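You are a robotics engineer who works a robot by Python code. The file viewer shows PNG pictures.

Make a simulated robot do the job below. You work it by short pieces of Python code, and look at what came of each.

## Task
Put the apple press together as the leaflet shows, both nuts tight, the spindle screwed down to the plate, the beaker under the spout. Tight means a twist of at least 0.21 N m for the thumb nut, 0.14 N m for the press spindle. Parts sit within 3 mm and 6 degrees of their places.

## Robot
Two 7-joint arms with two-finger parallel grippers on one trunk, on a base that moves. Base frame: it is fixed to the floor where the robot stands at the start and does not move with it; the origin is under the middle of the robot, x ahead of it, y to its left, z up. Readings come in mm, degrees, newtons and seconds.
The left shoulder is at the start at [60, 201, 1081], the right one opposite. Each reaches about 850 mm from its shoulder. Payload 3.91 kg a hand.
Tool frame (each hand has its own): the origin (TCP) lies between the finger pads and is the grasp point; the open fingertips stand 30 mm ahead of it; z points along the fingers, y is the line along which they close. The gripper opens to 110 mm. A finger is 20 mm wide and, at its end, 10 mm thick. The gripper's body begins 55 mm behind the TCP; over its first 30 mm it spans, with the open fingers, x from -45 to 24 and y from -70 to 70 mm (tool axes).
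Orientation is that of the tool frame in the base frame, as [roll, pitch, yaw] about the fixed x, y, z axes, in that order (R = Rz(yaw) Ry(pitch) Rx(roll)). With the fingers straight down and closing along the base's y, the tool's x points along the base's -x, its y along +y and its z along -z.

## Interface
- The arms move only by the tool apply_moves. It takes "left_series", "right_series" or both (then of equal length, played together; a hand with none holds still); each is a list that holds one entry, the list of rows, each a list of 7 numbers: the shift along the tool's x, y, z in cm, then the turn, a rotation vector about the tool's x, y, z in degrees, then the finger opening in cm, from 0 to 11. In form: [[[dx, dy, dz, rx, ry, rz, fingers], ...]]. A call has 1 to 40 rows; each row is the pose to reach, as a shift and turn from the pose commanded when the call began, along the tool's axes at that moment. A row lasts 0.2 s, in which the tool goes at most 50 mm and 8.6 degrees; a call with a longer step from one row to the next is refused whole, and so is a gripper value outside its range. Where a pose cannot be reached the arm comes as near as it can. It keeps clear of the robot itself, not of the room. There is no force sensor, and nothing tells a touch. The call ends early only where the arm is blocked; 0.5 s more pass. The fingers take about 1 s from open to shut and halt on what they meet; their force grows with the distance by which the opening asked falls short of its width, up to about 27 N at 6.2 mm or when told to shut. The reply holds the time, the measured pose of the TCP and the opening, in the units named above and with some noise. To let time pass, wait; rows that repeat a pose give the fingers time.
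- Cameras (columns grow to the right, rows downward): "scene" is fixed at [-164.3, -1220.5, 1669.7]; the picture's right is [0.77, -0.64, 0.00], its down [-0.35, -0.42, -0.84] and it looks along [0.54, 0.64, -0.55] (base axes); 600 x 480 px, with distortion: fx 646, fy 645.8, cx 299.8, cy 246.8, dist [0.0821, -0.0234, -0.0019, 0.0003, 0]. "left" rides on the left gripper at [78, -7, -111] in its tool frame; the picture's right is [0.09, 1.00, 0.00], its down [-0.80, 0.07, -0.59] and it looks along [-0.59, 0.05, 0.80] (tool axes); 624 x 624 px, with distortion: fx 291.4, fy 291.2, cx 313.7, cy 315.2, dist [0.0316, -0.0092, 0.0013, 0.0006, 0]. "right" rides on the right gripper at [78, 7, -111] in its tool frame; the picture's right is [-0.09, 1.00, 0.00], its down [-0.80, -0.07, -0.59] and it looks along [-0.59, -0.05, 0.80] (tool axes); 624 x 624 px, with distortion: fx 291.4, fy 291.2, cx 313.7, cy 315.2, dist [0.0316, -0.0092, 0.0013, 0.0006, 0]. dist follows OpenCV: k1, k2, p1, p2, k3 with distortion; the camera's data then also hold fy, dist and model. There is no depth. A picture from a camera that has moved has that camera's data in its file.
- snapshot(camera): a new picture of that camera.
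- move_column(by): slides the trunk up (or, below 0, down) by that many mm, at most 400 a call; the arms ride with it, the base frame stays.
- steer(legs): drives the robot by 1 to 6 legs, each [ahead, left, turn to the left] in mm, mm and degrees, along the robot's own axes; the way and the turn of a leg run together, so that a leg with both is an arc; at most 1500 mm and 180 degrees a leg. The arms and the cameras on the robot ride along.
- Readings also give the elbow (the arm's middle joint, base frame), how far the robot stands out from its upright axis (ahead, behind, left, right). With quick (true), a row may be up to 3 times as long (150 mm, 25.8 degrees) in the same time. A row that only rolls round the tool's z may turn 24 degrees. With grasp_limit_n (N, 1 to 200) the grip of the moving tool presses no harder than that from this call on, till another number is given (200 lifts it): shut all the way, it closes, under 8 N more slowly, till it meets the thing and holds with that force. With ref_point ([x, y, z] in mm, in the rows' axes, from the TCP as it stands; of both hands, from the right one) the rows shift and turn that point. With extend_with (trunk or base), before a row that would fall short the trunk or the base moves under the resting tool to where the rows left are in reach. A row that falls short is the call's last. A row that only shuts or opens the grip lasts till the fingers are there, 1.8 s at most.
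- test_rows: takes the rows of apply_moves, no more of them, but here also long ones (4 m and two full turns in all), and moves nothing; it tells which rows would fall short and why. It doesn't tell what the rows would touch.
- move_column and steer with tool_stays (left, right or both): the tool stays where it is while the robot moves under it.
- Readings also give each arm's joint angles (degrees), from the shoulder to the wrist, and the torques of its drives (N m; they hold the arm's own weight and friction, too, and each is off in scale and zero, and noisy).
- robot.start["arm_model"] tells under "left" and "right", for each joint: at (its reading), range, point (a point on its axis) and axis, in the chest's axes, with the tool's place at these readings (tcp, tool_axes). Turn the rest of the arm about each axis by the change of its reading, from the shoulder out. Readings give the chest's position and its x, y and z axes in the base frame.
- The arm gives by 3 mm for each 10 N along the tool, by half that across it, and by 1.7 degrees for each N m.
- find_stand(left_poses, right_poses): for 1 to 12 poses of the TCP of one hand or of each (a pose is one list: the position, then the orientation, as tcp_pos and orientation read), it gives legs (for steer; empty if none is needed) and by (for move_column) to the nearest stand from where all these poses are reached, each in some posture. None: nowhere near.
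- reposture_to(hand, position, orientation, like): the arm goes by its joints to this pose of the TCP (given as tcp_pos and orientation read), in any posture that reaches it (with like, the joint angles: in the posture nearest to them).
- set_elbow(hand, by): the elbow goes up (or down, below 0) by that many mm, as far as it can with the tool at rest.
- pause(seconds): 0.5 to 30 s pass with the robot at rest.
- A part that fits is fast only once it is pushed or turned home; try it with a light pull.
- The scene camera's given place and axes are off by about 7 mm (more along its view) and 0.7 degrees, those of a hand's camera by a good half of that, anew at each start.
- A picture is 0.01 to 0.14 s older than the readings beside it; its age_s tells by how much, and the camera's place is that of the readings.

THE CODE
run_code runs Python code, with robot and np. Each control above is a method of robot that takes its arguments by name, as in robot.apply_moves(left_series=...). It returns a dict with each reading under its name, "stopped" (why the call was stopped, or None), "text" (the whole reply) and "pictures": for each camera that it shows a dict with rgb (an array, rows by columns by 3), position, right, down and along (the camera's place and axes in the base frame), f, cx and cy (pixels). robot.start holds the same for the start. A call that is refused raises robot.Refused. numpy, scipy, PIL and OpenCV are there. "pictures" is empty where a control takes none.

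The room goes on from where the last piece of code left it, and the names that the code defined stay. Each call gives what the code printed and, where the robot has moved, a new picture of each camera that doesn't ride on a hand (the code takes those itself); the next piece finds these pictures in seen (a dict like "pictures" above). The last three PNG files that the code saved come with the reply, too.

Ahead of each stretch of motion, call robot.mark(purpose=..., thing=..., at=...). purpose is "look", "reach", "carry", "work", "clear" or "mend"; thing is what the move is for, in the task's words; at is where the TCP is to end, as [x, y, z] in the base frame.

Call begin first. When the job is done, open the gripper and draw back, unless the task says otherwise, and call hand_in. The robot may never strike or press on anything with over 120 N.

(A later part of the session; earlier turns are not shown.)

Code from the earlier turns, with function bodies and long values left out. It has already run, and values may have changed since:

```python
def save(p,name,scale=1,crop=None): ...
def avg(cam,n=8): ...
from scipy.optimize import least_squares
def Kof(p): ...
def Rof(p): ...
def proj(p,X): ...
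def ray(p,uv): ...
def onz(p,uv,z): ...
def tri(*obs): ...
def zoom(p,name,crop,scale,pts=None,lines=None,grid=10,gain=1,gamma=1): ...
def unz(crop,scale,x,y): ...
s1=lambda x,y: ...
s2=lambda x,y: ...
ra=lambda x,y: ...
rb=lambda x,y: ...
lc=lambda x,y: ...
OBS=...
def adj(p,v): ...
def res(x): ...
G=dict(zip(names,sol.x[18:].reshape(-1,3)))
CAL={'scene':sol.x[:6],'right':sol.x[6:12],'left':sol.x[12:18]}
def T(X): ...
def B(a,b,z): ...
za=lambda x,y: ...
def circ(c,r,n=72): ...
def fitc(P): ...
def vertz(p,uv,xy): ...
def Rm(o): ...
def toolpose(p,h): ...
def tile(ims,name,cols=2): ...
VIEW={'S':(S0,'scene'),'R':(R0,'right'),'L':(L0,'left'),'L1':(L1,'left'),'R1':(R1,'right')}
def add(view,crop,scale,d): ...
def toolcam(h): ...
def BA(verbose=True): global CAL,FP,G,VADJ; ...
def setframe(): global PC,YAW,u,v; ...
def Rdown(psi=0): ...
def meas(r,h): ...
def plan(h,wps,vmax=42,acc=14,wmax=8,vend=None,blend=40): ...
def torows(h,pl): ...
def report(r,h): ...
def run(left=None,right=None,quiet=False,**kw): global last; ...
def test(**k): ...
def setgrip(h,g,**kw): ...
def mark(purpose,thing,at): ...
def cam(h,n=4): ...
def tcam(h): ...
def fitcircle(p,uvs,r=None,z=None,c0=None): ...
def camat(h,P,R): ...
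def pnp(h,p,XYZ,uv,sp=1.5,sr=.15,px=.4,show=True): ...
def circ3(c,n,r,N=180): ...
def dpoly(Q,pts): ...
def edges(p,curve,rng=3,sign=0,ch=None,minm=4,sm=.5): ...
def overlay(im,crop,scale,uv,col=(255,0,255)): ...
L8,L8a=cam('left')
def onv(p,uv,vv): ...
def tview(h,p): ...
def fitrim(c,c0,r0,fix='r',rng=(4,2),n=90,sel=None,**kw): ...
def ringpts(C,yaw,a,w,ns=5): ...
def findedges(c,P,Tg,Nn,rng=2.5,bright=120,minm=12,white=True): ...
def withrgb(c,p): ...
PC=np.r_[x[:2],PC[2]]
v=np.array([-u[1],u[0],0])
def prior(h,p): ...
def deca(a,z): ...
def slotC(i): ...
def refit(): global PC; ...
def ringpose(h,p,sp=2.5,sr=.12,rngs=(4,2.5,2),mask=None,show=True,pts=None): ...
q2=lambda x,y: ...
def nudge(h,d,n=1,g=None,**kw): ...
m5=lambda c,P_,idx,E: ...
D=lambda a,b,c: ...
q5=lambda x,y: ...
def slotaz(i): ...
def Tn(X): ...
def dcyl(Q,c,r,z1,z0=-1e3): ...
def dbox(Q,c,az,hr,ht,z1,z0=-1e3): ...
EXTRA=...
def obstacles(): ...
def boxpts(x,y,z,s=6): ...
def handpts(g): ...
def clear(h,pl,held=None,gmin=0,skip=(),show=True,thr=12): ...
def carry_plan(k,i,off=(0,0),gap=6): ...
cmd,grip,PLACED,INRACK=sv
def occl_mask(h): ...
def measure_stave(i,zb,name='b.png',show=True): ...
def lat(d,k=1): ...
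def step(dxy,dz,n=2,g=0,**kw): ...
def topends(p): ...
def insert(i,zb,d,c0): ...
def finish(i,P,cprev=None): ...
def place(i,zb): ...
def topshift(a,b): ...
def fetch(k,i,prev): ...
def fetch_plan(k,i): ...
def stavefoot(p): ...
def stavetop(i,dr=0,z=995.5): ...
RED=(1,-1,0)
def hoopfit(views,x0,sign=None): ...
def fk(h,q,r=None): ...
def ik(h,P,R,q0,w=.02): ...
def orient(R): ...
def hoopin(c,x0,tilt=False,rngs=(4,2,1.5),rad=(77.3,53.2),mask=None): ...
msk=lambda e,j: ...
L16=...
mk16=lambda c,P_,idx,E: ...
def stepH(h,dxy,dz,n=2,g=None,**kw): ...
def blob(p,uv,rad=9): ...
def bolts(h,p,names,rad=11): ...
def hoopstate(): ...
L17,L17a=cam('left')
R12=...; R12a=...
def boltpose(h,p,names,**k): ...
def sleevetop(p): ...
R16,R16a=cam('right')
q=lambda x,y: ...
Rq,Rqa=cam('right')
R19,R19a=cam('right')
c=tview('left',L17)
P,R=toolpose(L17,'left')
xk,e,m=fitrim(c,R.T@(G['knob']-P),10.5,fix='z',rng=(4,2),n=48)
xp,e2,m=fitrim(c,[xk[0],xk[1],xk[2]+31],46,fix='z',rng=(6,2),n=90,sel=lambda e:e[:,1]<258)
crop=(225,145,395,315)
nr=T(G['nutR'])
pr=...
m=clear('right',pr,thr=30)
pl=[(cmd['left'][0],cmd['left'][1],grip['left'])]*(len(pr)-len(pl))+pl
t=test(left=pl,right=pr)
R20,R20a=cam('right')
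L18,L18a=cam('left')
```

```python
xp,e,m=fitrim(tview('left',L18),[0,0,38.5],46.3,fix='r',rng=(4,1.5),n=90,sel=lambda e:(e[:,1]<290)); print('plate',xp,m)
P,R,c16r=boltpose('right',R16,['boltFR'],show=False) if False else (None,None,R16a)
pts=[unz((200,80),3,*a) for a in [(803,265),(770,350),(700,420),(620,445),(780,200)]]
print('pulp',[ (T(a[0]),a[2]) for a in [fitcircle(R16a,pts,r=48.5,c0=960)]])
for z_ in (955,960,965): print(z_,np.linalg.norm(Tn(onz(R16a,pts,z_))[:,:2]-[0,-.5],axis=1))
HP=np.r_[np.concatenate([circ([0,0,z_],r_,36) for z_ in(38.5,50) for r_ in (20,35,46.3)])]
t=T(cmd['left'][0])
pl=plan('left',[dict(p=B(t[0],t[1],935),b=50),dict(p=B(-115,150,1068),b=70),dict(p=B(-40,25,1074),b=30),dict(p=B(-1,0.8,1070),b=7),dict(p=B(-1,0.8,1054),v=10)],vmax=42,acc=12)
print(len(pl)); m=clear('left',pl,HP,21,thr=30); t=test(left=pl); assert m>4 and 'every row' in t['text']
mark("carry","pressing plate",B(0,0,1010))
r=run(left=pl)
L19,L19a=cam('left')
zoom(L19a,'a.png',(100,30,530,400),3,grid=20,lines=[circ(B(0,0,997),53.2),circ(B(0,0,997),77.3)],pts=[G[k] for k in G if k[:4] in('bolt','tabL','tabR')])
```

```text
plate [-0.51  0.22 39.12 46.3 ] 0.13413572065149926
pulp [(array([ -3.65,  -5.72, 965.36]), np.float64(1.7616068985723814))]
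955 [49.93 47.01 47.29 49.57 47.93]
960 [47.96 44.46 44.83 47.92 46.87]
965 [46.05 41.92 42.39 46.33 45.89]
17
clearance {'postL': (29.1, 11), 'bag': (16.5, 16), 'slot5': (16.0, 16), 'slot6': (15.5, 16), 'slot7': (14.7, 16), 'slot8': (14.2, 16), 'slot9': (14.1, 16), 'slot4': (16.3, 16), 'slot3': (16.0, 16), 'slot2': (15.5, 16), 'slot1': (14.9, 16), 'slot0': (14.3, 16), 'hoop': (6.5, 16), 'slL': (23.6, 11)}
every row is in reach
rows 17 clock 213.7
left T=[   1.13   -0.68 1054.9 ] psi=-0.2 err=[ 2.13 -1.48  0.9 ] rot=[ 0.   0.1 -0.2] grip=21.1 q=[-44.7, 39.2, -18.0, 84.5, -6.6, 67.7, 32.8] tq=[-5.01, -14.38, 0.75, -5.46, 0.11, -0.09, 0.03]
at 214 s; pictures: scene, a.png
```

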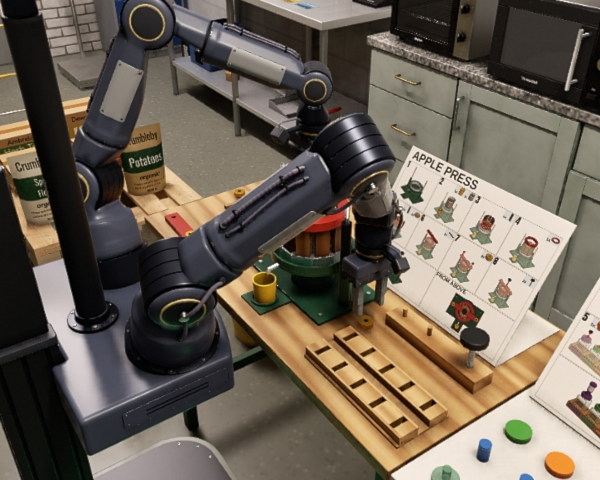

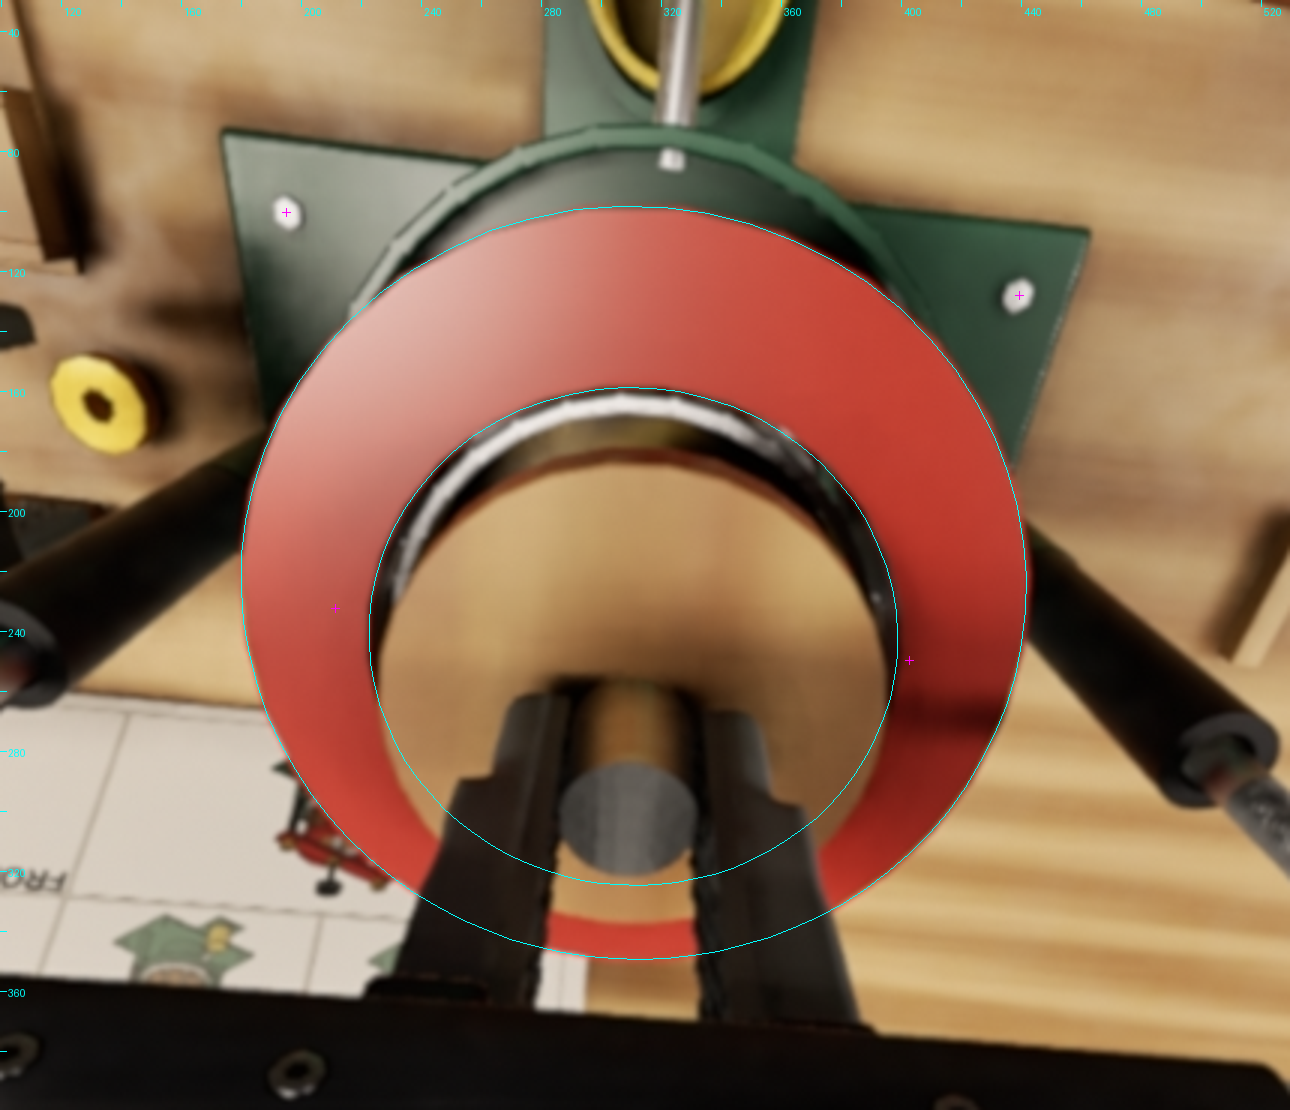

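```python
P,R,c=boltpose('left',L19,['boltFL','boltFR'],sp=1.0,sr=.08,px=.25)
xp2,e,m=fitrim(tview('left',L19),xp[:3],46.3,fix='r',rng=(2,1.2),n=90,sel=lambda e:(e[:,1]<300)); print('plate',xp2,m,T(P+R@xp2[:3]))
xb,e,m=fitrim(c,B(0,0,986.3),48.3,fix='rz',rng=(2.5,1.5),n=120,sel=lambda e:(e[:,1]<215)&(e[:,0]<350)); print('bag inner',T(xb[:3]),m,len(e))
xh,E,m=hoopin(c,B(0,0,997),mask=lambda e,j:(e[:,1]<(300 if j==0 else 240))); print('hoop',T(xh[:3]),m)
# pulp depth below the rim, from the view with the bag in the hand
c8=tview('left',L8); q=lambda x,y:unz((150,170),4.5,x,y); pts=[q(730,800),q(320,470),q(1133,430),q(450,705),q(1020,680)]
for z_ in (24,27,30,33): print(z_,np.linalg.norm(onz(c8,pts,z_)[:,:2]-[-1.39,.2],axis=1))
xi,e_,m=fitrim(c8,[-1.39,.2,.44],48,fix='z',rng=(2,1.5),sel=lambda e:e[:,1]<300); print(xi)
crop=(210,140,410,260); overlay(zoom(c,None,crop,6,lines=[circ(xb[:3],48.3)],gamma=.7),crop,6,e).save('a.png')
```

```text
pnp [   0.39    0.29 1054.97] minus cmd [ 1.39 -0.51  0.97] rot [ 0.02  0.04 -0.07] rms px 0.07593354140241113
plate [-0.09  0.13 36.72 46.3 ] 0.17638161622862297 [   0.46    0.44 1018.25]
bag inner [  0.94  -0.54 986.3 ] 0.15712714669789032 30
hoop [ -0.04   0.4  997.73] 0.28070782385307896
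24 [42.37 45.97 47.28 43.77 43.24]
27 [45.12 46.83 47.82 45.92 45.07]
30 [47.86 47.76 48.41 48.11 46.96]
33 [50.61 48.75 49.06 50.33 48.89]
[-0.78  0.01  0.44 48.43]
at 214 s; pictures: a.png
```

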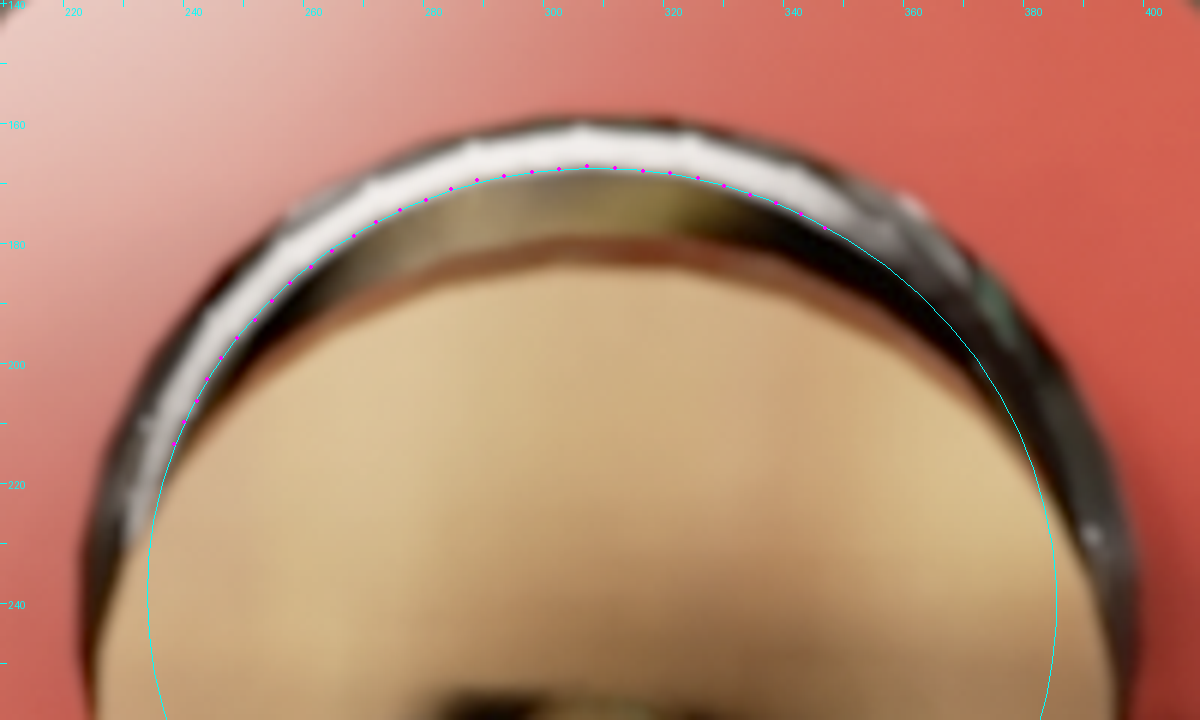

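```python
r=stepH('left',-.5*v,-24,4)
ok=r['left_tcp_pos'][2]-cmd['left'][0][2]<3
Lq,Lqa=cam('left',2)
if ok:
    r=run(left=plan('left',[dict(p=cmd['left'][0]+[0,0,-25.5])],vmax=10,acc=6))
L20,L20a=cam('left')
tile([zoom(x_,None,(190,120,430,380),2.2,gamma=.7) for x_ in (L19,Lq,L20)],'a.png',3)
```

```text
rows 4 clock 214.9
left T=[  -0.44   -0.15 1031.3 ] psi=-0.2 err=[ 0.56 -0.45  1.3 ] rot=[ 0.   0.1 -0.2] grip=21.1 q=[-44.0, 40.7, -17.9, 86.9, -6.6, 63.8, 32.8] tq=[-4.54, -13.51, 0.68, -5.13, 0.15, -0.09, -0.01]
rows 4 clock 216.0
left T=[   2.42   -0.53 1005.7 ] psi=-0.2 err=[ 3.42 -0.83  1.2 ] rot=[-0.1  0.  -0.2] grip=21.1 q=[-43.0, 42.8, -17.7, 88.6, -6.5, 59.8, 32.7] tq=[-4.84, -12.22, 0.38, -4.15, 0.16, 0.04, 0.07]
at 216 s; pictures: scene, a.png
```

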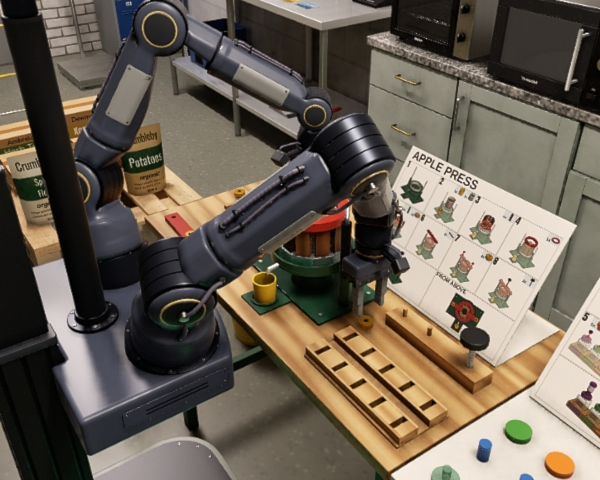

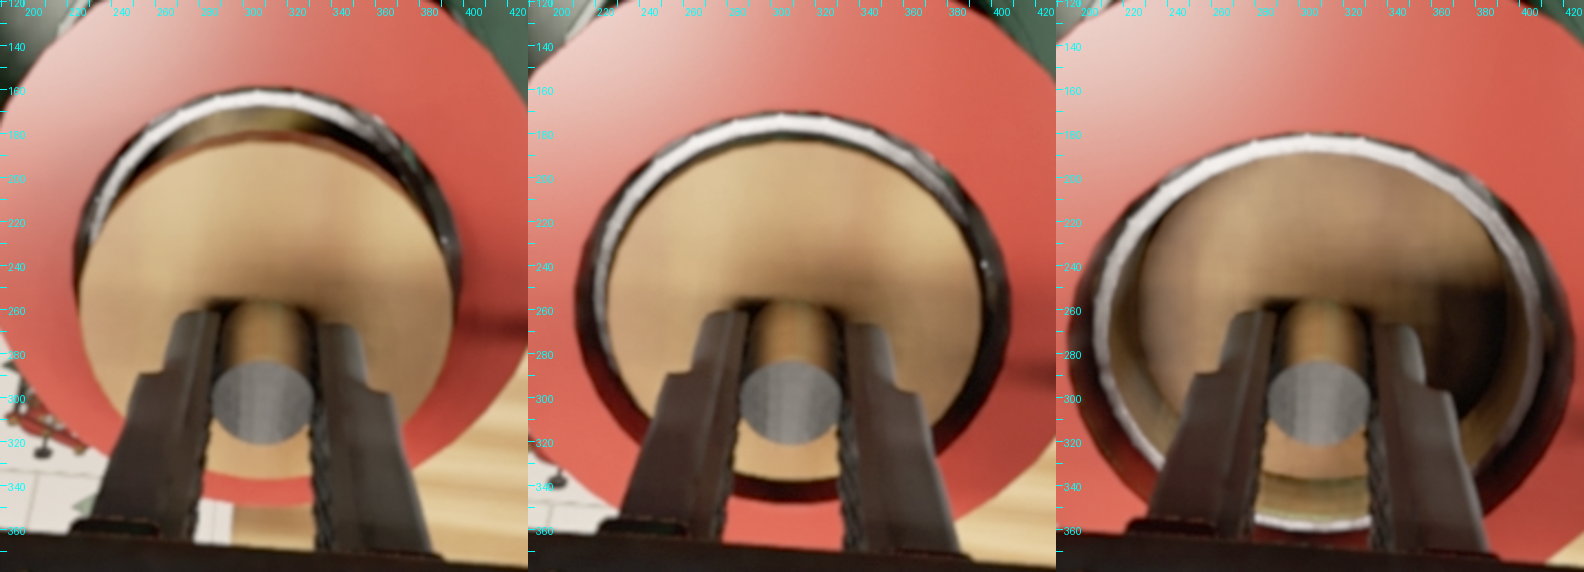

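```python
mark("clear","pressing plate",B(0,0,1070))
r=setgrip('left',38)
L21,L21a=cam('left')
for p in (L20,L21):
    xk,e,m=fitrim(tview('left',p),[-.5,.2,8],10.9,fix='r',rng=(3,1.5),n=48); print('knob',xk,m)
P,R,c=boltpose('left',L21,['boltFL','boltFR'],sp=1.0,sr=.08,px=.25); print(T(P+R@xk[:3]))
tile([zoom(x_,None,(190,120,430,380),3,gamma=.7) for x_ in (L20,L21)],'a.png',2)
VIEW['R20']=(R20,'right'); add('R20',(130,100),3.5,{'nutR':(643.5,553)})
VIEW['L19']=(L19,'left'); add('L19',(100,30),3,{'nutR':(99,406)})
for k in('boltFL','boltFR'): OBS[k]['L19']=tuple(blob(L19,proj(L19a,G[k])[0],8))
VIEW['R12']=(R12,'right'); OBS['boltFL']['R12']=tuple(blob(R12,proj(R12a,G['boltFL'])[0],8)); add('R12',(290,185),18,{'topL':(445,570),'boltBL':(583,458)})
VIEW['L16']=(L16,'left'); add('L16',(130,0),2.8,{'boltFL':(561.5,98),'boltBL':(992.5,152.5),'tabL':(250,378)})
OLD=(dict(G),dict(CAL),PC.copy(),dict(VADJ))
refit()
for k in ('bhL','bhR','boss','nutL','nutR','topL','topR','sp','boltFL','boltFR','boltBL','boltBR','tabL'): print(k,T(G[k]))
```

```text
rows 1 clock 216.8
left T=[   0.88    0.6  1003.7 ] psi=-0.2 err=[ 1.88  0.3  -0.8 ] rot=[ 0.   0.1 -0.2] grip=37.9 q=[-43.0, 42.8, -17.7, 88.8, -6.5, 59.6, 32.7] tq=[-4.95, -13.77, 0.65, -4.28, 0.12, -0.05, 0.08]
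knob [ 0.57  0.08  5.85 10.9 ] 0.1943249427868981
knob [ 0.42 -0.17  3.32 10.9 ] 0.08336936876571314
pnp [   0.1     0.08 1003.88] minus cmd [ 1.1  -0.22 -0.62] rot [ 0.03  0.06 -0.07] rms px 0.0728648281402852
[  -0.33   -0.09 1000.56]
cost 110.49110016387505 555 FP [-0.27  1.25 -0.67]
{'scene': array([-5.7 ,  2.45, -9.05, -0.03, -0.77, -0.58]), 'right': array([ 2.31, -1.78, -3.01,  0.05,  0.51,  0.1 ]), 'left': array([ 3.11, -0.99,  2.63, -0.26,  0.29,  0.6 ])}
{'S': array([-0.,  0., -0., -0., -0., -0.]), 'R': array([-0.05,  0.15, -0.38,  0.04,  0.04, -0.  ]), 'L': array([-0.36,  0.34, -0.26,  0.09,  0.05, -0.05]), 'L1': array([ 0.29,  1.77, -0.32,  0.  , -0.04,  0.05]), 'R1': array([ 0.24, -0.3 ,  0.24, -0.1 ,  0.02,  0.03]), 'L2': array([-0.77,  0.37,  0.34,  0.02,  0.04,  0.06]), 'L4': array([-0.74, -0.23,  0.37, -0.03,  0.05,  0.02]), 'L7': array([ 0.05, -0.09, -0.1 , -0.01, -0.01, -0.  ]), 'L9': array([ 0.54,  0.33,  0.23,  0.04, -0.06,  0.02]), 'L14': array([ 0.18, -0.03, -0.41, -0.02,  0.05, -0.04]), 'L10': array([ 0.72,  0.09, -0.23, -0.01, -0.04, -0.03]), 'R2': array([ 0.21, -1.07,  0.6 ,  0.03, -0.05, -0.05]), 'R10': array([ 0.35,  0.12, -0.01,  0.04, -0.02,  0.03]), 'L17': array([-0.75, -0.79, -0.02, -0.03,  0.03,  0.02]), 'R16': array([-0.16,  0.06, -0.02,  0.01,  0.02,  0.02]), 'R20': array([ 0.42, -0.12, -0.02, -0.01, -0.02, -0.  ]), 'L19': array([ 0.03,  0.08, -0.09,  0.  , -0.  , -0.  ]), 'R12': array([-0.31, -0.44, -0.24, -0.08,  0.02,  0.  ]), 'L16': array([ 0.22, -0.23,  0.08, -0.02, -0.01, -0.04])}
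 out R slot3 [-1.53 -0.38]
 out L1 slot1 [0.97 0.15]
 out L1 b1 [-0.28  1.03]
 out R1 tabL [-0.89 -0.08]
ring [ 631.87 -337.82   -6.47] 911.8876014674145 old [ 631.96 -337.9   911.52] 0.1996110838584814
bhL [-146.14  417.05  816.58]
bhR [-157.47  187.24  816.57]
boss [-152.07  302.31  825.68]
nutL [ 65.76 443.13 816.27]
nutR [  -2.56 -194.14  816.21]
topL [  -0.22  115.42 1051.26]
topR [  -0.85 -114.92 1051.27]
sp [  60.66 -415.48  901.37]
boltFL [-64.81 120.   813.31]
boltFR [ -65.01 -120.26  813.33]
boltBL [ 64.8  119.88 813.31]
boltBR [  65.14 -120.42  813.29]
tabL [-164.62   40.29  804.29]
at 217 s; pictures: scene, a.png
```

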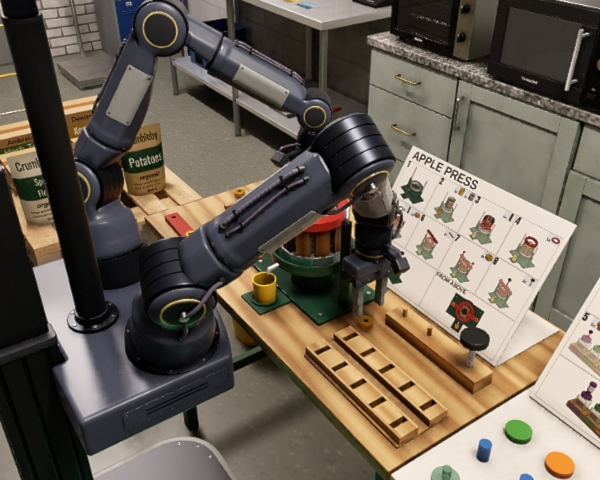

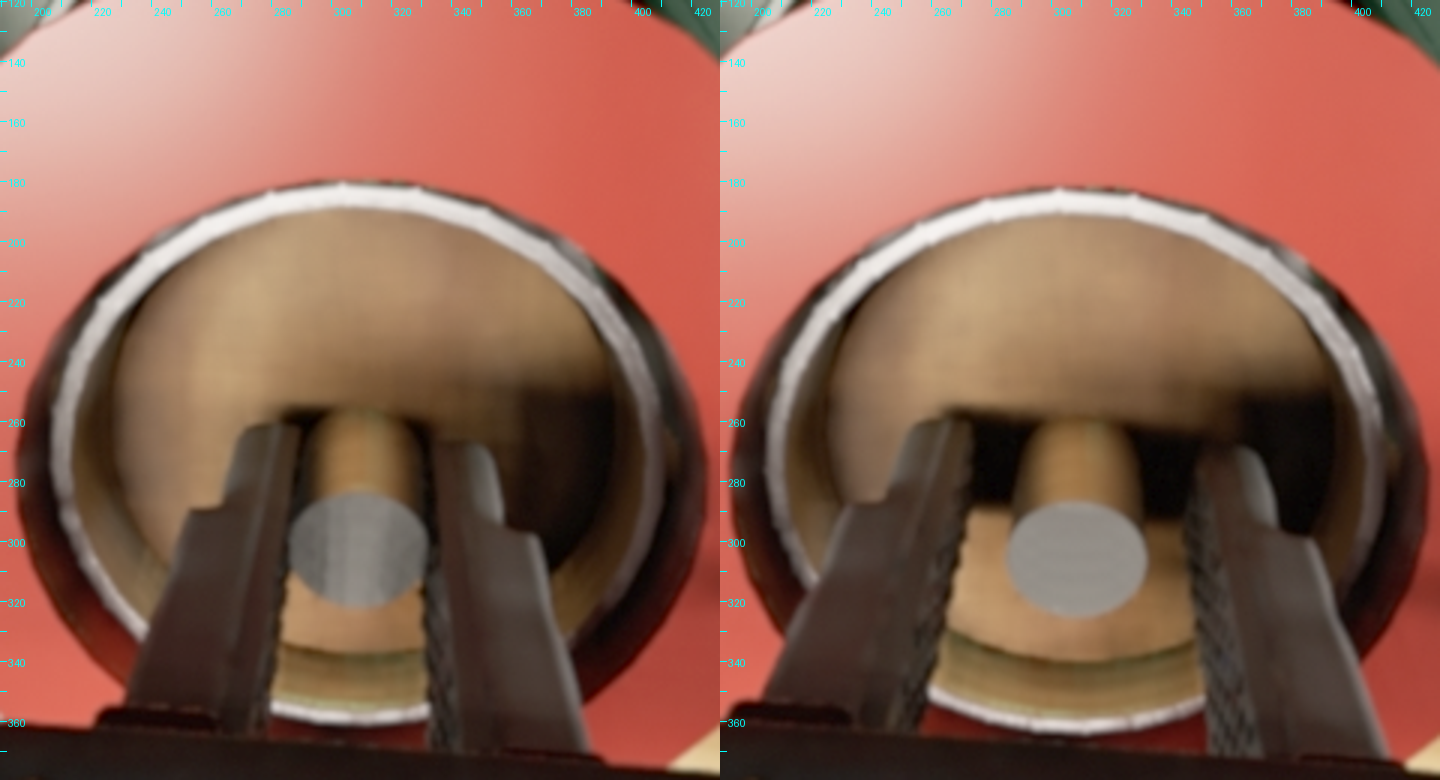

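```python
c=tview('right',R20); zt=prior('right',R20)[0][2]-816.2
def gon(c0,R_,ph,n=12,k=6):
    a=np.radians(ph)+np.arange(n+1)*2*np.pi/n; V=np.array(c0)+R_*np.c_[np.cos(a),np.sin(a),0*a]
    return np.concatenate([V[i]+(V[i+1]-V[i])*np.arange(k)[:,None]/k for i in range(n)]+[V[-1:]])
def fitgon(c,c0,R_,sel=None,n=12,rng=2,fixR=False):
    best=None; e=edges(c,circ(c0,R_*.985,144),rng+1)
    x,e,m=fitrim(c,c0,R_*.985,fix='z',rng=(rng+1,rng),n=144,sel=sel)
    for ph in np.arange(0,360/n,5):
        s=least_squares(lambda y:dpoly(proj(c,gon([y[0],y[1],c0[2]],y[2],y[3],n)),e),[x[0],x[1],x[3]*1.02,ph],loss='cauchy',f_scale=.3)
        if best is None or s.cost<best.cost: best=s
    y=best.x; y[3]%=360/n; return y,e,np.median(np.abs(best.fun))
c0=onz(c,unz((130,100),3.5,643.5,553),zt); print(c0)
y,e,m=fitgon(c,c0,16); print(y,m)
crop=(280,220,350,290); overlay(zoom(c,None,crop,12,lines=[gon([y[0],y[1],zt],y[2],y[3]),gon([y[0],y[1],zt+15],y[2],y[3]),circ([y[0],y[1],zt],5.5)]),crop,12,e).save('a.png')
c17=VADJ['L17']; q=lambda x,y:unz((0,0),2.2,x,y)
Q=onz(c17,[q(910,43),q(863,243),q(0,93),q(778,135),q(828,135)],816.6); print(Tn(Q),np.linalg.norm(Q[0]-Q[1]),np.linalg.norm(Q[3]-Q[4]))
Q=onz(VADJ['L1'],[unz((390,80),4,*a) for a in [(580,215),(692,185),(612,212),(662,190)]],825.7); print(np.linalg.norm(Q[0]-Q[1]),np.linalg.norm(Q[2]-Q[3]))
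NUT0=y
```

```text
[-2.34  0.11 64.61]
[-2.57  0.14 16.15 26.03] 0.16803353120104927
[[-162.69  437.21  816.6 ]
 [-127.57  436.05  816.6 ]
 [-136.42  236.05  816.6 ]
 [-145.58  411.49  816.6 ]
 [-146.57  422.93  816.6 ]] 35.133318601145284 11.487038052574738
29.9545680144742 13.109132967782946
at 217 s; pictures: a.png
```

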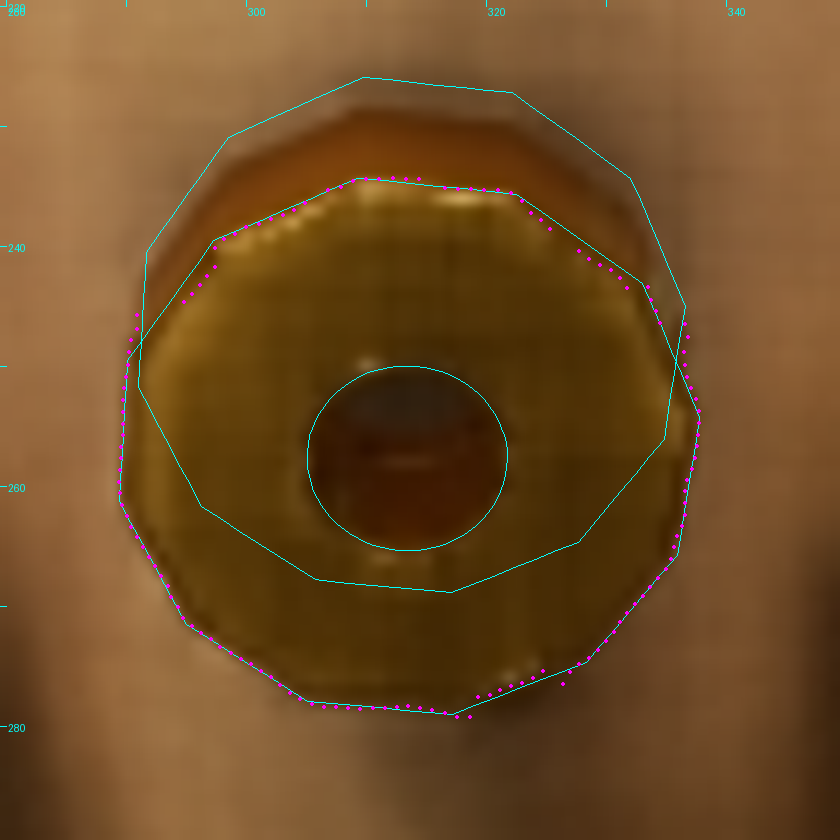

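```python
t=T(cmd['right'][0]); tl=T(cmd['left'][0])
pr=plan('right',[dict(p=B(t[0]-.3,t[1]+2.5,860),R=Rdown(79.2),b=8,g=43),dict(p=B(t[0]-.3,t[1]+2.5,834.8),v=14)],vmax=20,wmax=8.3)
bm=(T(G['bhL'])+T(G['bhR']))/2; dv=T(G['bhL'])-T(G['bhR']); BPSI=-90-np.degrees(np.arctan2(dv[0],dv[1])); print(bm,BPSI)
pl=plan('left',[dict(p=B(tl[0],tl[1],1052),b=18,v=32),dict(p=B(-105,90,1050),R=Rdown(-38),b=60,g=48),dict(p=B(bm[0],bm[1]-15,975),R=Rdown(BPSI),b=55,g=58),dict(p=B(bm[0]-.8,bm[1],890),b=0,v=34),dict(p=B(bm[0]-.8,bm[1],833),v=20,g=54)],vmax=46,wmax=8.3)
m1=clear('right',pr,thr=30); m2=clear('left',pl,thr=25,skip=('bag',)); print(len(pl),len(pr))
pr=[(cmd['right'][0],cmd['right'][1],grip['right'])]*(len(pl)-len(pr))+pr
t=test(left=pl,right=pr); assert min(m1,m2)>4 and 'every row' in t['text']
mark("reach","beam",pl[-1][0])
r=run(left=pl,right=pr)
L22,L22a=cam('left'); R21,R21a=cam('right')
zoom(L22a,'a.png',(130,0,500,380),3,grid=20,gamma=.8,pts=[G[k] for k in ('boss','bhL','bhR')])
zoom(R21a,'b.png',(220,200,410,380),5,grid=20,gamma=.8)
```

```text
[-151.81  302.14  816.57] -92.8222530900075
clearance {'postR': (28.1, 3), 'footR': (20.6, 3), 'slR': (21.6, 3)}
clearance {'slot7': (23.2, 0), 'slot8': (22.7, 0), 'slot3': (23.6, 0), 'slot2': (23.1, 0), 'hoop': (15.2, 0)}
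20 4
every row is in reach
rows 20 clock 221.4
left T=[-150.94  301.68  834.  ] psi=-93.0 err=[ 1.67 -0.47  1.  ] rot=[ 0.3   0.08 -0.18] grip=53.9 q=[-0.5, 33.4, -26.8, 132.6, -26.1, 10.3, -88.6] tq=[-3.89, -10.65, 0.22, 0.08, 0.16, 0.06, 0.06]
right T=[  -3.22 -193.54  834.  ] psi=79.3 err=[-1.62  0.31 -0.8 ] rot=[-0.23 -0.16  0.1 ] grip=42.8 q=[14.5, 47.4, 16.8, 105.3, -54.4, 41.4, -36.8] tq=[-6.23, -21.14, 3.63, -2.58, 0.01, 0.11, -0.02]
at 221 s; pictures: scene, a.png, b.png
```

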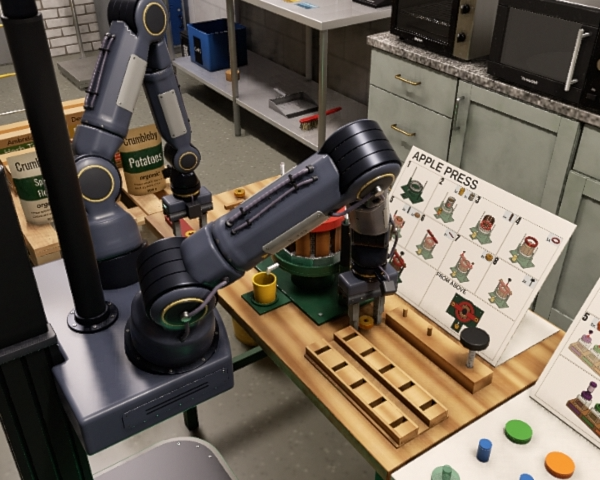

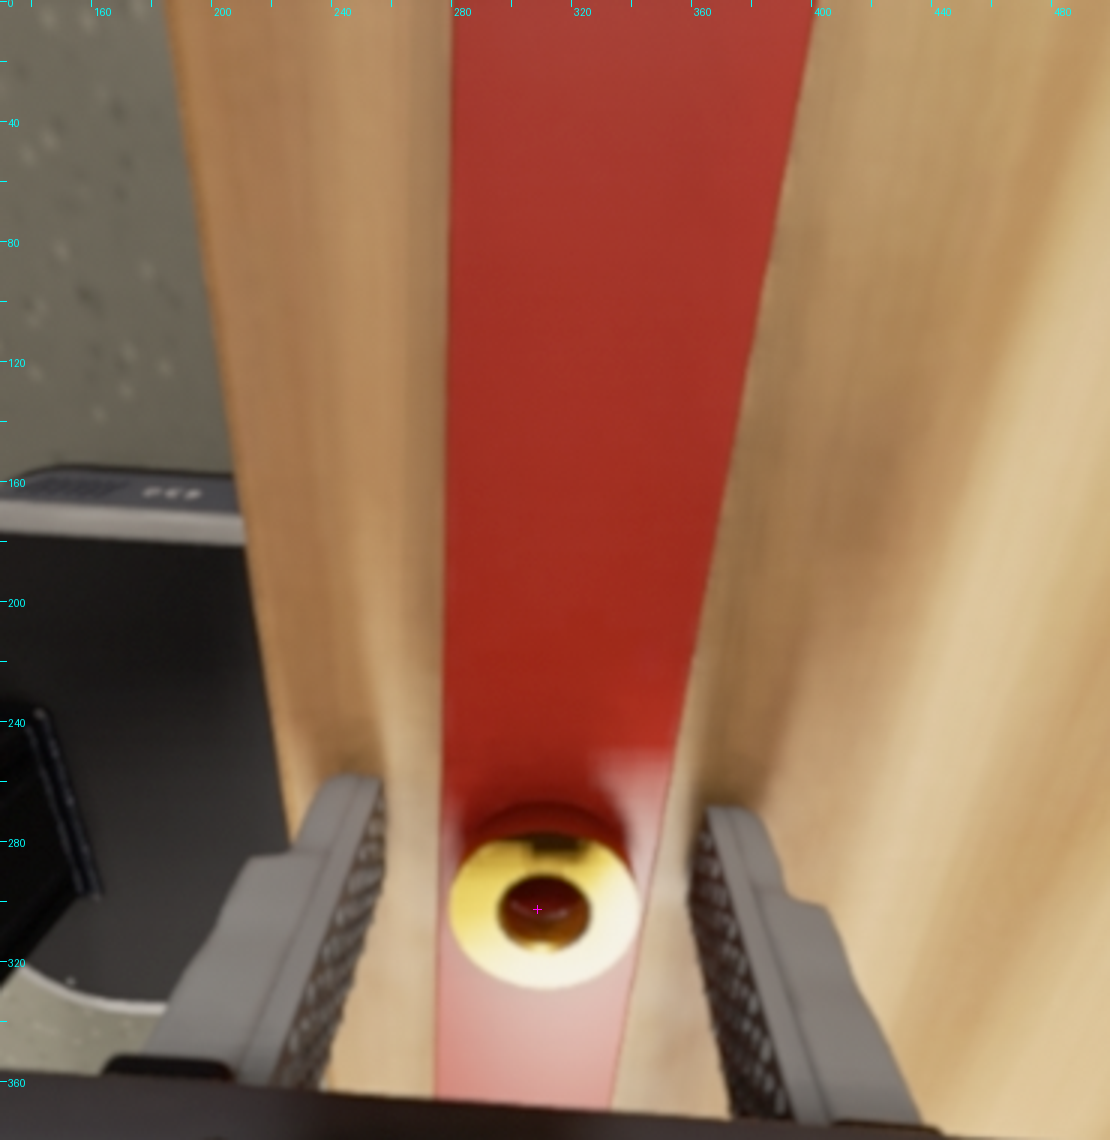

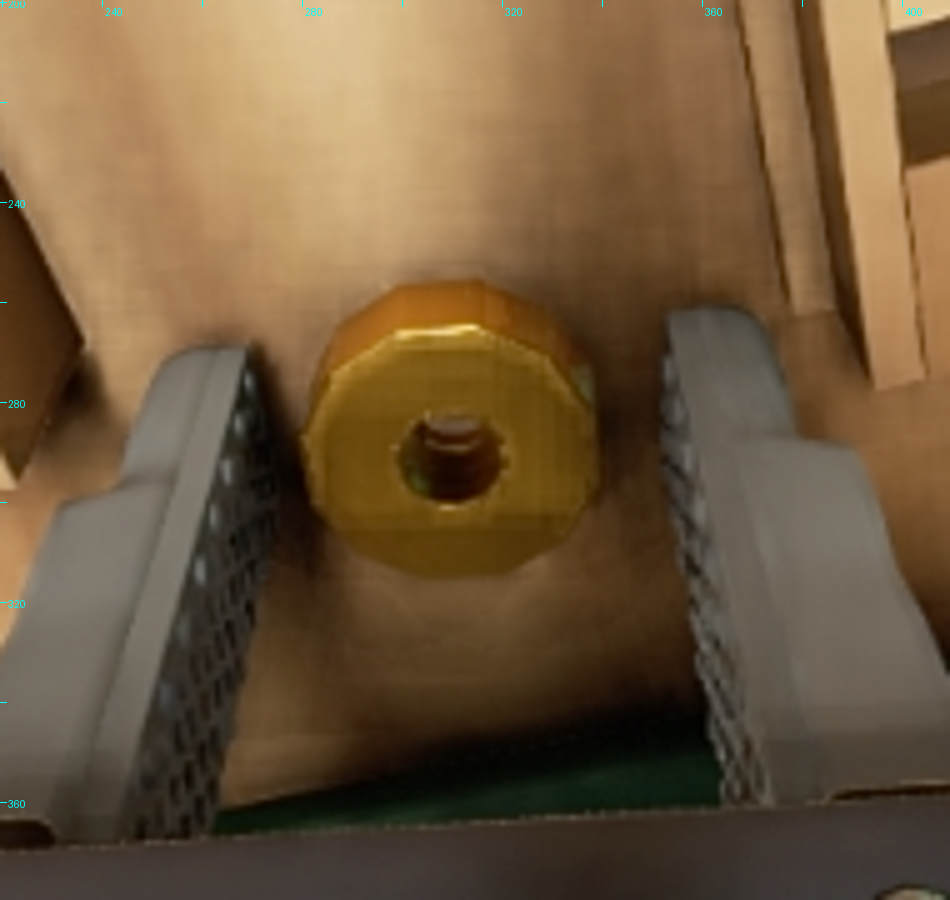

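```python
c=tview('right',R21); zt=prior('right',R21)[0][2]-816.2; print(zt)
def holefit(c,uv,r_,z):
    c0=onz(c,uv,z); x,e,m=fitrim(c,c0,r_,fix='z',rng=(3,1.5),n=48); return x,m
print('nut hole',holefit(c,unz((220,200),5,453,457),5.6,zt))
y,e,m=fitgon(c,onz(c,unz((220,200),5,453,457),zt),16.1,sel=lambda e:e[:,1]>283); print(y,m)
c=tview('left',L22); zb_=prior('left',L22)[0][2]-825.7; print(zb_)
xb,e,m=fitrim(c,onz(c,unz((130,0),3,545,912),zb_),15,fix='z',rng=(3,1.5),n=72); print('boss',xb,m); print(holefit(c,unz((130,0),3,545,912),7,zb_))
def beamedges(c,z):
    out=[]
    for s in(-1,1):
        y0=s*17.6; 
        for g in (6,2):
            cv=np.c_[np.linspace(25,105,40),np.full(40,y0) if g==6 else a+b*np.linspace(25,105,40),np.full(40,z)]
            e=edges(c,cv,g,ch=RED,minm=6); Q=onz(c,e,z); b,a=np.polyfit(Q[:,0],Q[:,1],1)
        out.append((a,b))
    out=np.array(out); return out[:,0].mean(),np.degrees(out[:,1].mean()),out[1,0]-out[0,0],np.degrees(out[1,1]-out[0,1])
print('beam y, yaw, width, taper',beamedges(c,zb_+9.1))
```

```text
18.266286035627786
nut hole (array([ 0.24, -1.25, 18.27,  5.45]), np.float64(0.11962967979021737))
[-0.01 -1.13 15.89 15.41] 0.07634414616374768
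8.046673644154112
boss [-1.21  1.12  8.05 15.22] 0.11233999638996277
(array([-1.16,  1.1 ,  8.05,  7.53]), np.float64(0.018915870109401656))
beam y, yaw, width, taper (np.float64(0.9855366085256296), np.float64(-0.055068201498193234), np.float64(35.45116599887159), np.float64(0.00365753082294421))
at 221 s; pictures: none, as the robot has not moved
```

```python
r=run(left=[(cmd['left'][0],cmd['left'][1],0)],right=[(cmd['right'][0],cmd['right'][1],0)])
def boss(p,z):
    c=tview('left',p); xb,e,m=fitrim(c,[-1.2,0,z],15.2,fix='r',rng=(4,1.5),n=72); xz,e,m=fitrim(c,xb[:3]*[1,1,0]+[0,0,z],15.2,fix='z',rng=(4,1.5),n=72); return xb[:3],xz
La_,_=cam('left',3); print(boss(La_,zb_),beamedges(tview('left',La_),zb_+9.1))
mark("carry","beam",B(0,0,1047))
r=run(left=plan('left',[dict(p=cmd['left'][0]+[0,0,16])],vmax=7),right=plan('right',[dict(p=cmd['right'][0]+[0,0,16])],vmax=7))
Lb_,_=cam('left',3); print(boss(Lb_,zb_),beamedges(tview('left',Lb_),zb_+9.1))
R22,_=cam('right',3); c=tview('right',R22); print('nut hole',holefit(c,proj(c,[0,0,zt])[0],5.5,zt))
tile([zoom(La_,None,(220,180,410,380),3),zoom(Lb_,None,(220,180,410,380),3),zoom(R22,None,(220,180,410,380),3)],'a.png',3)
```

```text
rows 1 clock 222.6
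left T=[-151.34  302.54  833.5 ] psi=-92.9 err=[1.27 0.4  0.5 ] rot=[ 0.19 -0.11 -0.08] grip=35.9 q=[-0.2, 33.1, -26.5, 132.6, -26.1, 10.4, -88.8] tq=[-3.47, -9.68, 1.48, 0.42, 0.37, 0.07, -0.05]
right T=[  -2.4  -192.74  833.9 ] psi=79.3 err=[-0.8   1.11 -0.9 ] rot=[-0.31 -0.04  0.1 ] grip=29.1 q=[14.5, 47.4, 16.9, 105.1, -54.2, 41.7, -37.0] tq=[-6.27, -20.85, 3.62, -2.55, -0.02, 0.0, 0.02]
(array([-1.55,  0.09,  8.54]), array([-1.22,  0.07,  8.05, 15.13])) (np.float64(0.04978762393923297), np.float64(-0.050631299606533585), np.float64(35.3592015355667), np.float64(-0.02813885209097691))
rows 3 clock 224.2
left T=[-150.18  301.16  850.2 ] psi=-92.9 err=[ 2.43 -0.98  1.2 ] rot=[ 0.2  -0.01 -0.08] grip=35.9 q=[-1.4, 29.3, -26.3, 133.0, -26.1, 14.1, -88.6] tq=[-4.32, -10.07, 0.46, -1.0, 0.22, 0.08, 0.06]
right T=[  -1.32 -194.33  851.2 ] psi=79.3 err=[ 0.28 -0.48  0.4 ] rot=[-0.31 -0.04  0.1 ] grip=29.1 q=[14.6, 45.3, 18.2, 105.2, -52.4, 43.6, -38.4] tq=[-6.26, -20.59, 3.73, -2.67, -0.01, 0.02, 0.0]
(array([-1.56,  0.11,  8.56]), array([-1.21,  0.09,  8.05, 15.14])) (np.float64(0.06192394096206755), np.float64(-0.050215346732551694), np.float64(35.241537656583134), np.float64(0.045908780223844405))
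nut hole (array([-0.16, -0.01, 18.27,  5.41]), np.float64(0.10834844219741152))
at 224 s; pictures: scene, a.png
```

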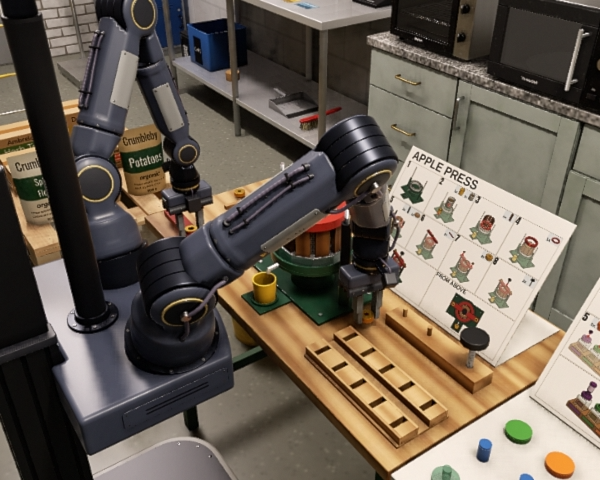

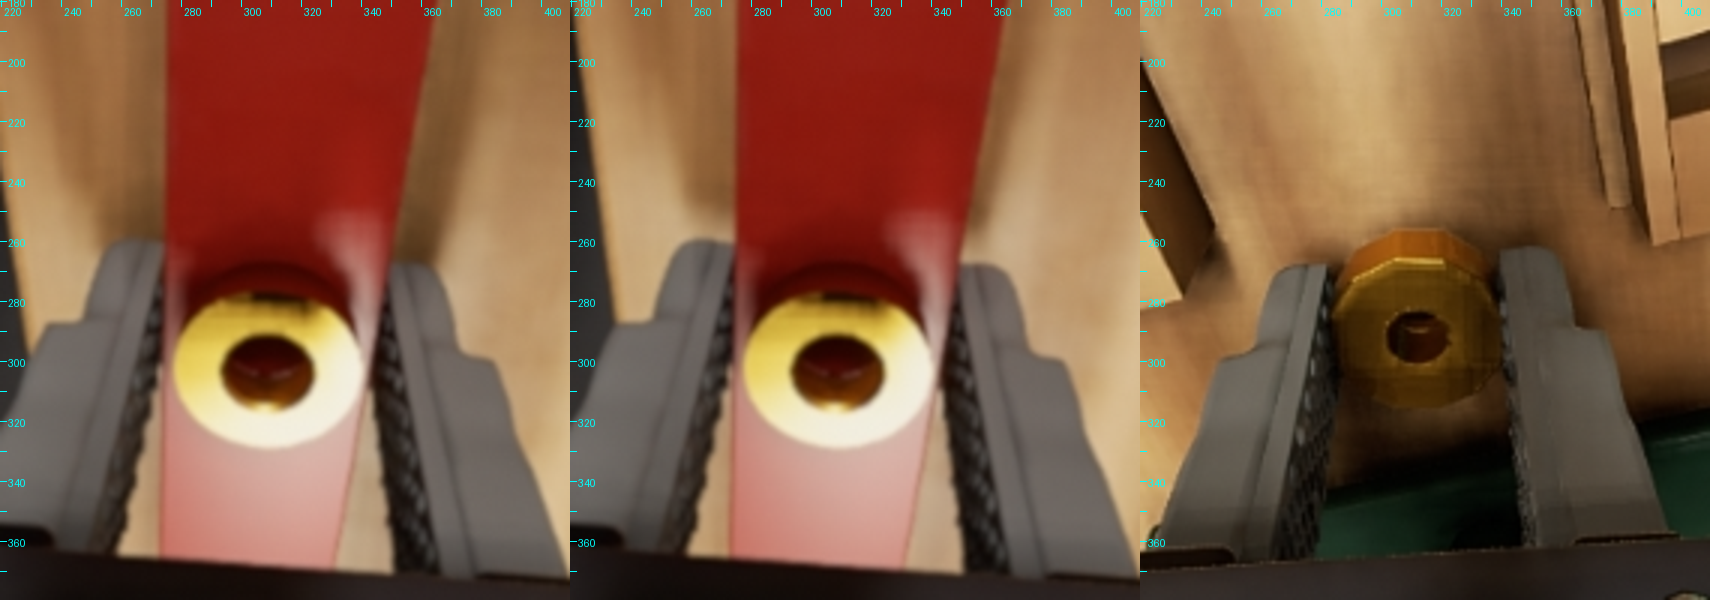

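```python
HB=boxpts((-137.5,135.5),(-17.7,17.7),(17,32.4),5)
tl=T(cmd['left'][0]); t=T(cmd['right'][0])
pl=plan('left',[dict(p=B(-150,290,985),b=70),dict(p=B(-110,110,1108),R=Rdown(-90),b=80),dict(p=B(-1.5,1.8,1112),b=12),dict(p=B(-1.5,1.8,1094),v=9)],vmax=36,acc=9)
pr=plan('right',[dict(p=B(t[0],-215,930),R=Rdown(95),b=40),dict(p=B(-1,-262,1040),R=Rdown(150),b=60),dict(p=B(-1,-255,1120),R=Rdown(190))],vmax=40,wmax=8.3)
m1=clear('left',pl,HB,35,thr=40); m2=clear('right',pr,None,30,thr=40); print(len(pl),len(pr))
t=test(left=pl,right=pr+[pr[-1]]*(len(pl)-len(pr))); assert min(m1,m2)>4 and 'every row' in t['text']
r=run(left=pl,right=pr)
L23,L23a=cam('left'); R23,R23a=cam('right'); S6=avg('scene',6); S6a=adj(S6,CAL['scene'])
print(boss(L23,zb_),beamedges(tview('left',L23),zb_+9.1))
P,R=prior('left',L23); holes=[P+R@np.array([-1.3+s*115,0.05,zb_+9.1]) for s in(1,-1)]
zoom(L23a,'a.png',(60,0,560,380),2.6,grid=20,gamma=.8,pts=[G[k] for k in ('boltFL','boltBL','boltFR','boltBR','tabL','tabR')])
zoom(R23a,'b.png',(0,80,400,380),3.3,grid=20,gamma=.8,pts=[G[k] for k in ('boltFL','boltBL','boltFR','boltBR','topR','topL')]+holes)
```

```text
clearance {'postR': (9.6, 18), 'postL': (9.6, 18)}
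clearance {'postR': (29.4, 0), 'footR': (21.9, 0), 'slR': (22.9, 0)}
19 16
every row is in reach
rows 19 clock 229.2
left T=[  -1.4     1.98 1094.9 ] psi=-90.1 err=[0.1  0.18 0.9 ] rot=[-0.2  0.  -0.1] grip=35.9 q=[-36.9, 35.6, -4.4, 80.9, -14.6, 75.0, -51.5] tq=[-4.74, -15.27, 1.9, -6.31, 0.18, -0.05, -0.01]
right T=[  -1.15 -254.09 1120.1 ] psi=-170.2 err=[-0.15  0.91  0.1 ] rot=[ 0.18  0.13 -0.2 ] grip=29.1 q=[36.5, 23.5, 55.6, 87.9, -38.2, 86.4, -167.1] tq=[-5.36, -17.05, 4.38, -5.11, -0.01, -0.01, 0.04]
(array([-1.64,  0.13,  8.61]), array([-1.26,  0.11,  8.05, 15.13])) (np.float64(0.0469735415210053), np.float64(-0.038912111184429624), np.float64(34.87560457932496), np.float64(0.47778384760470716))
at 229 s; pictures: scene, a.png, b.png
```

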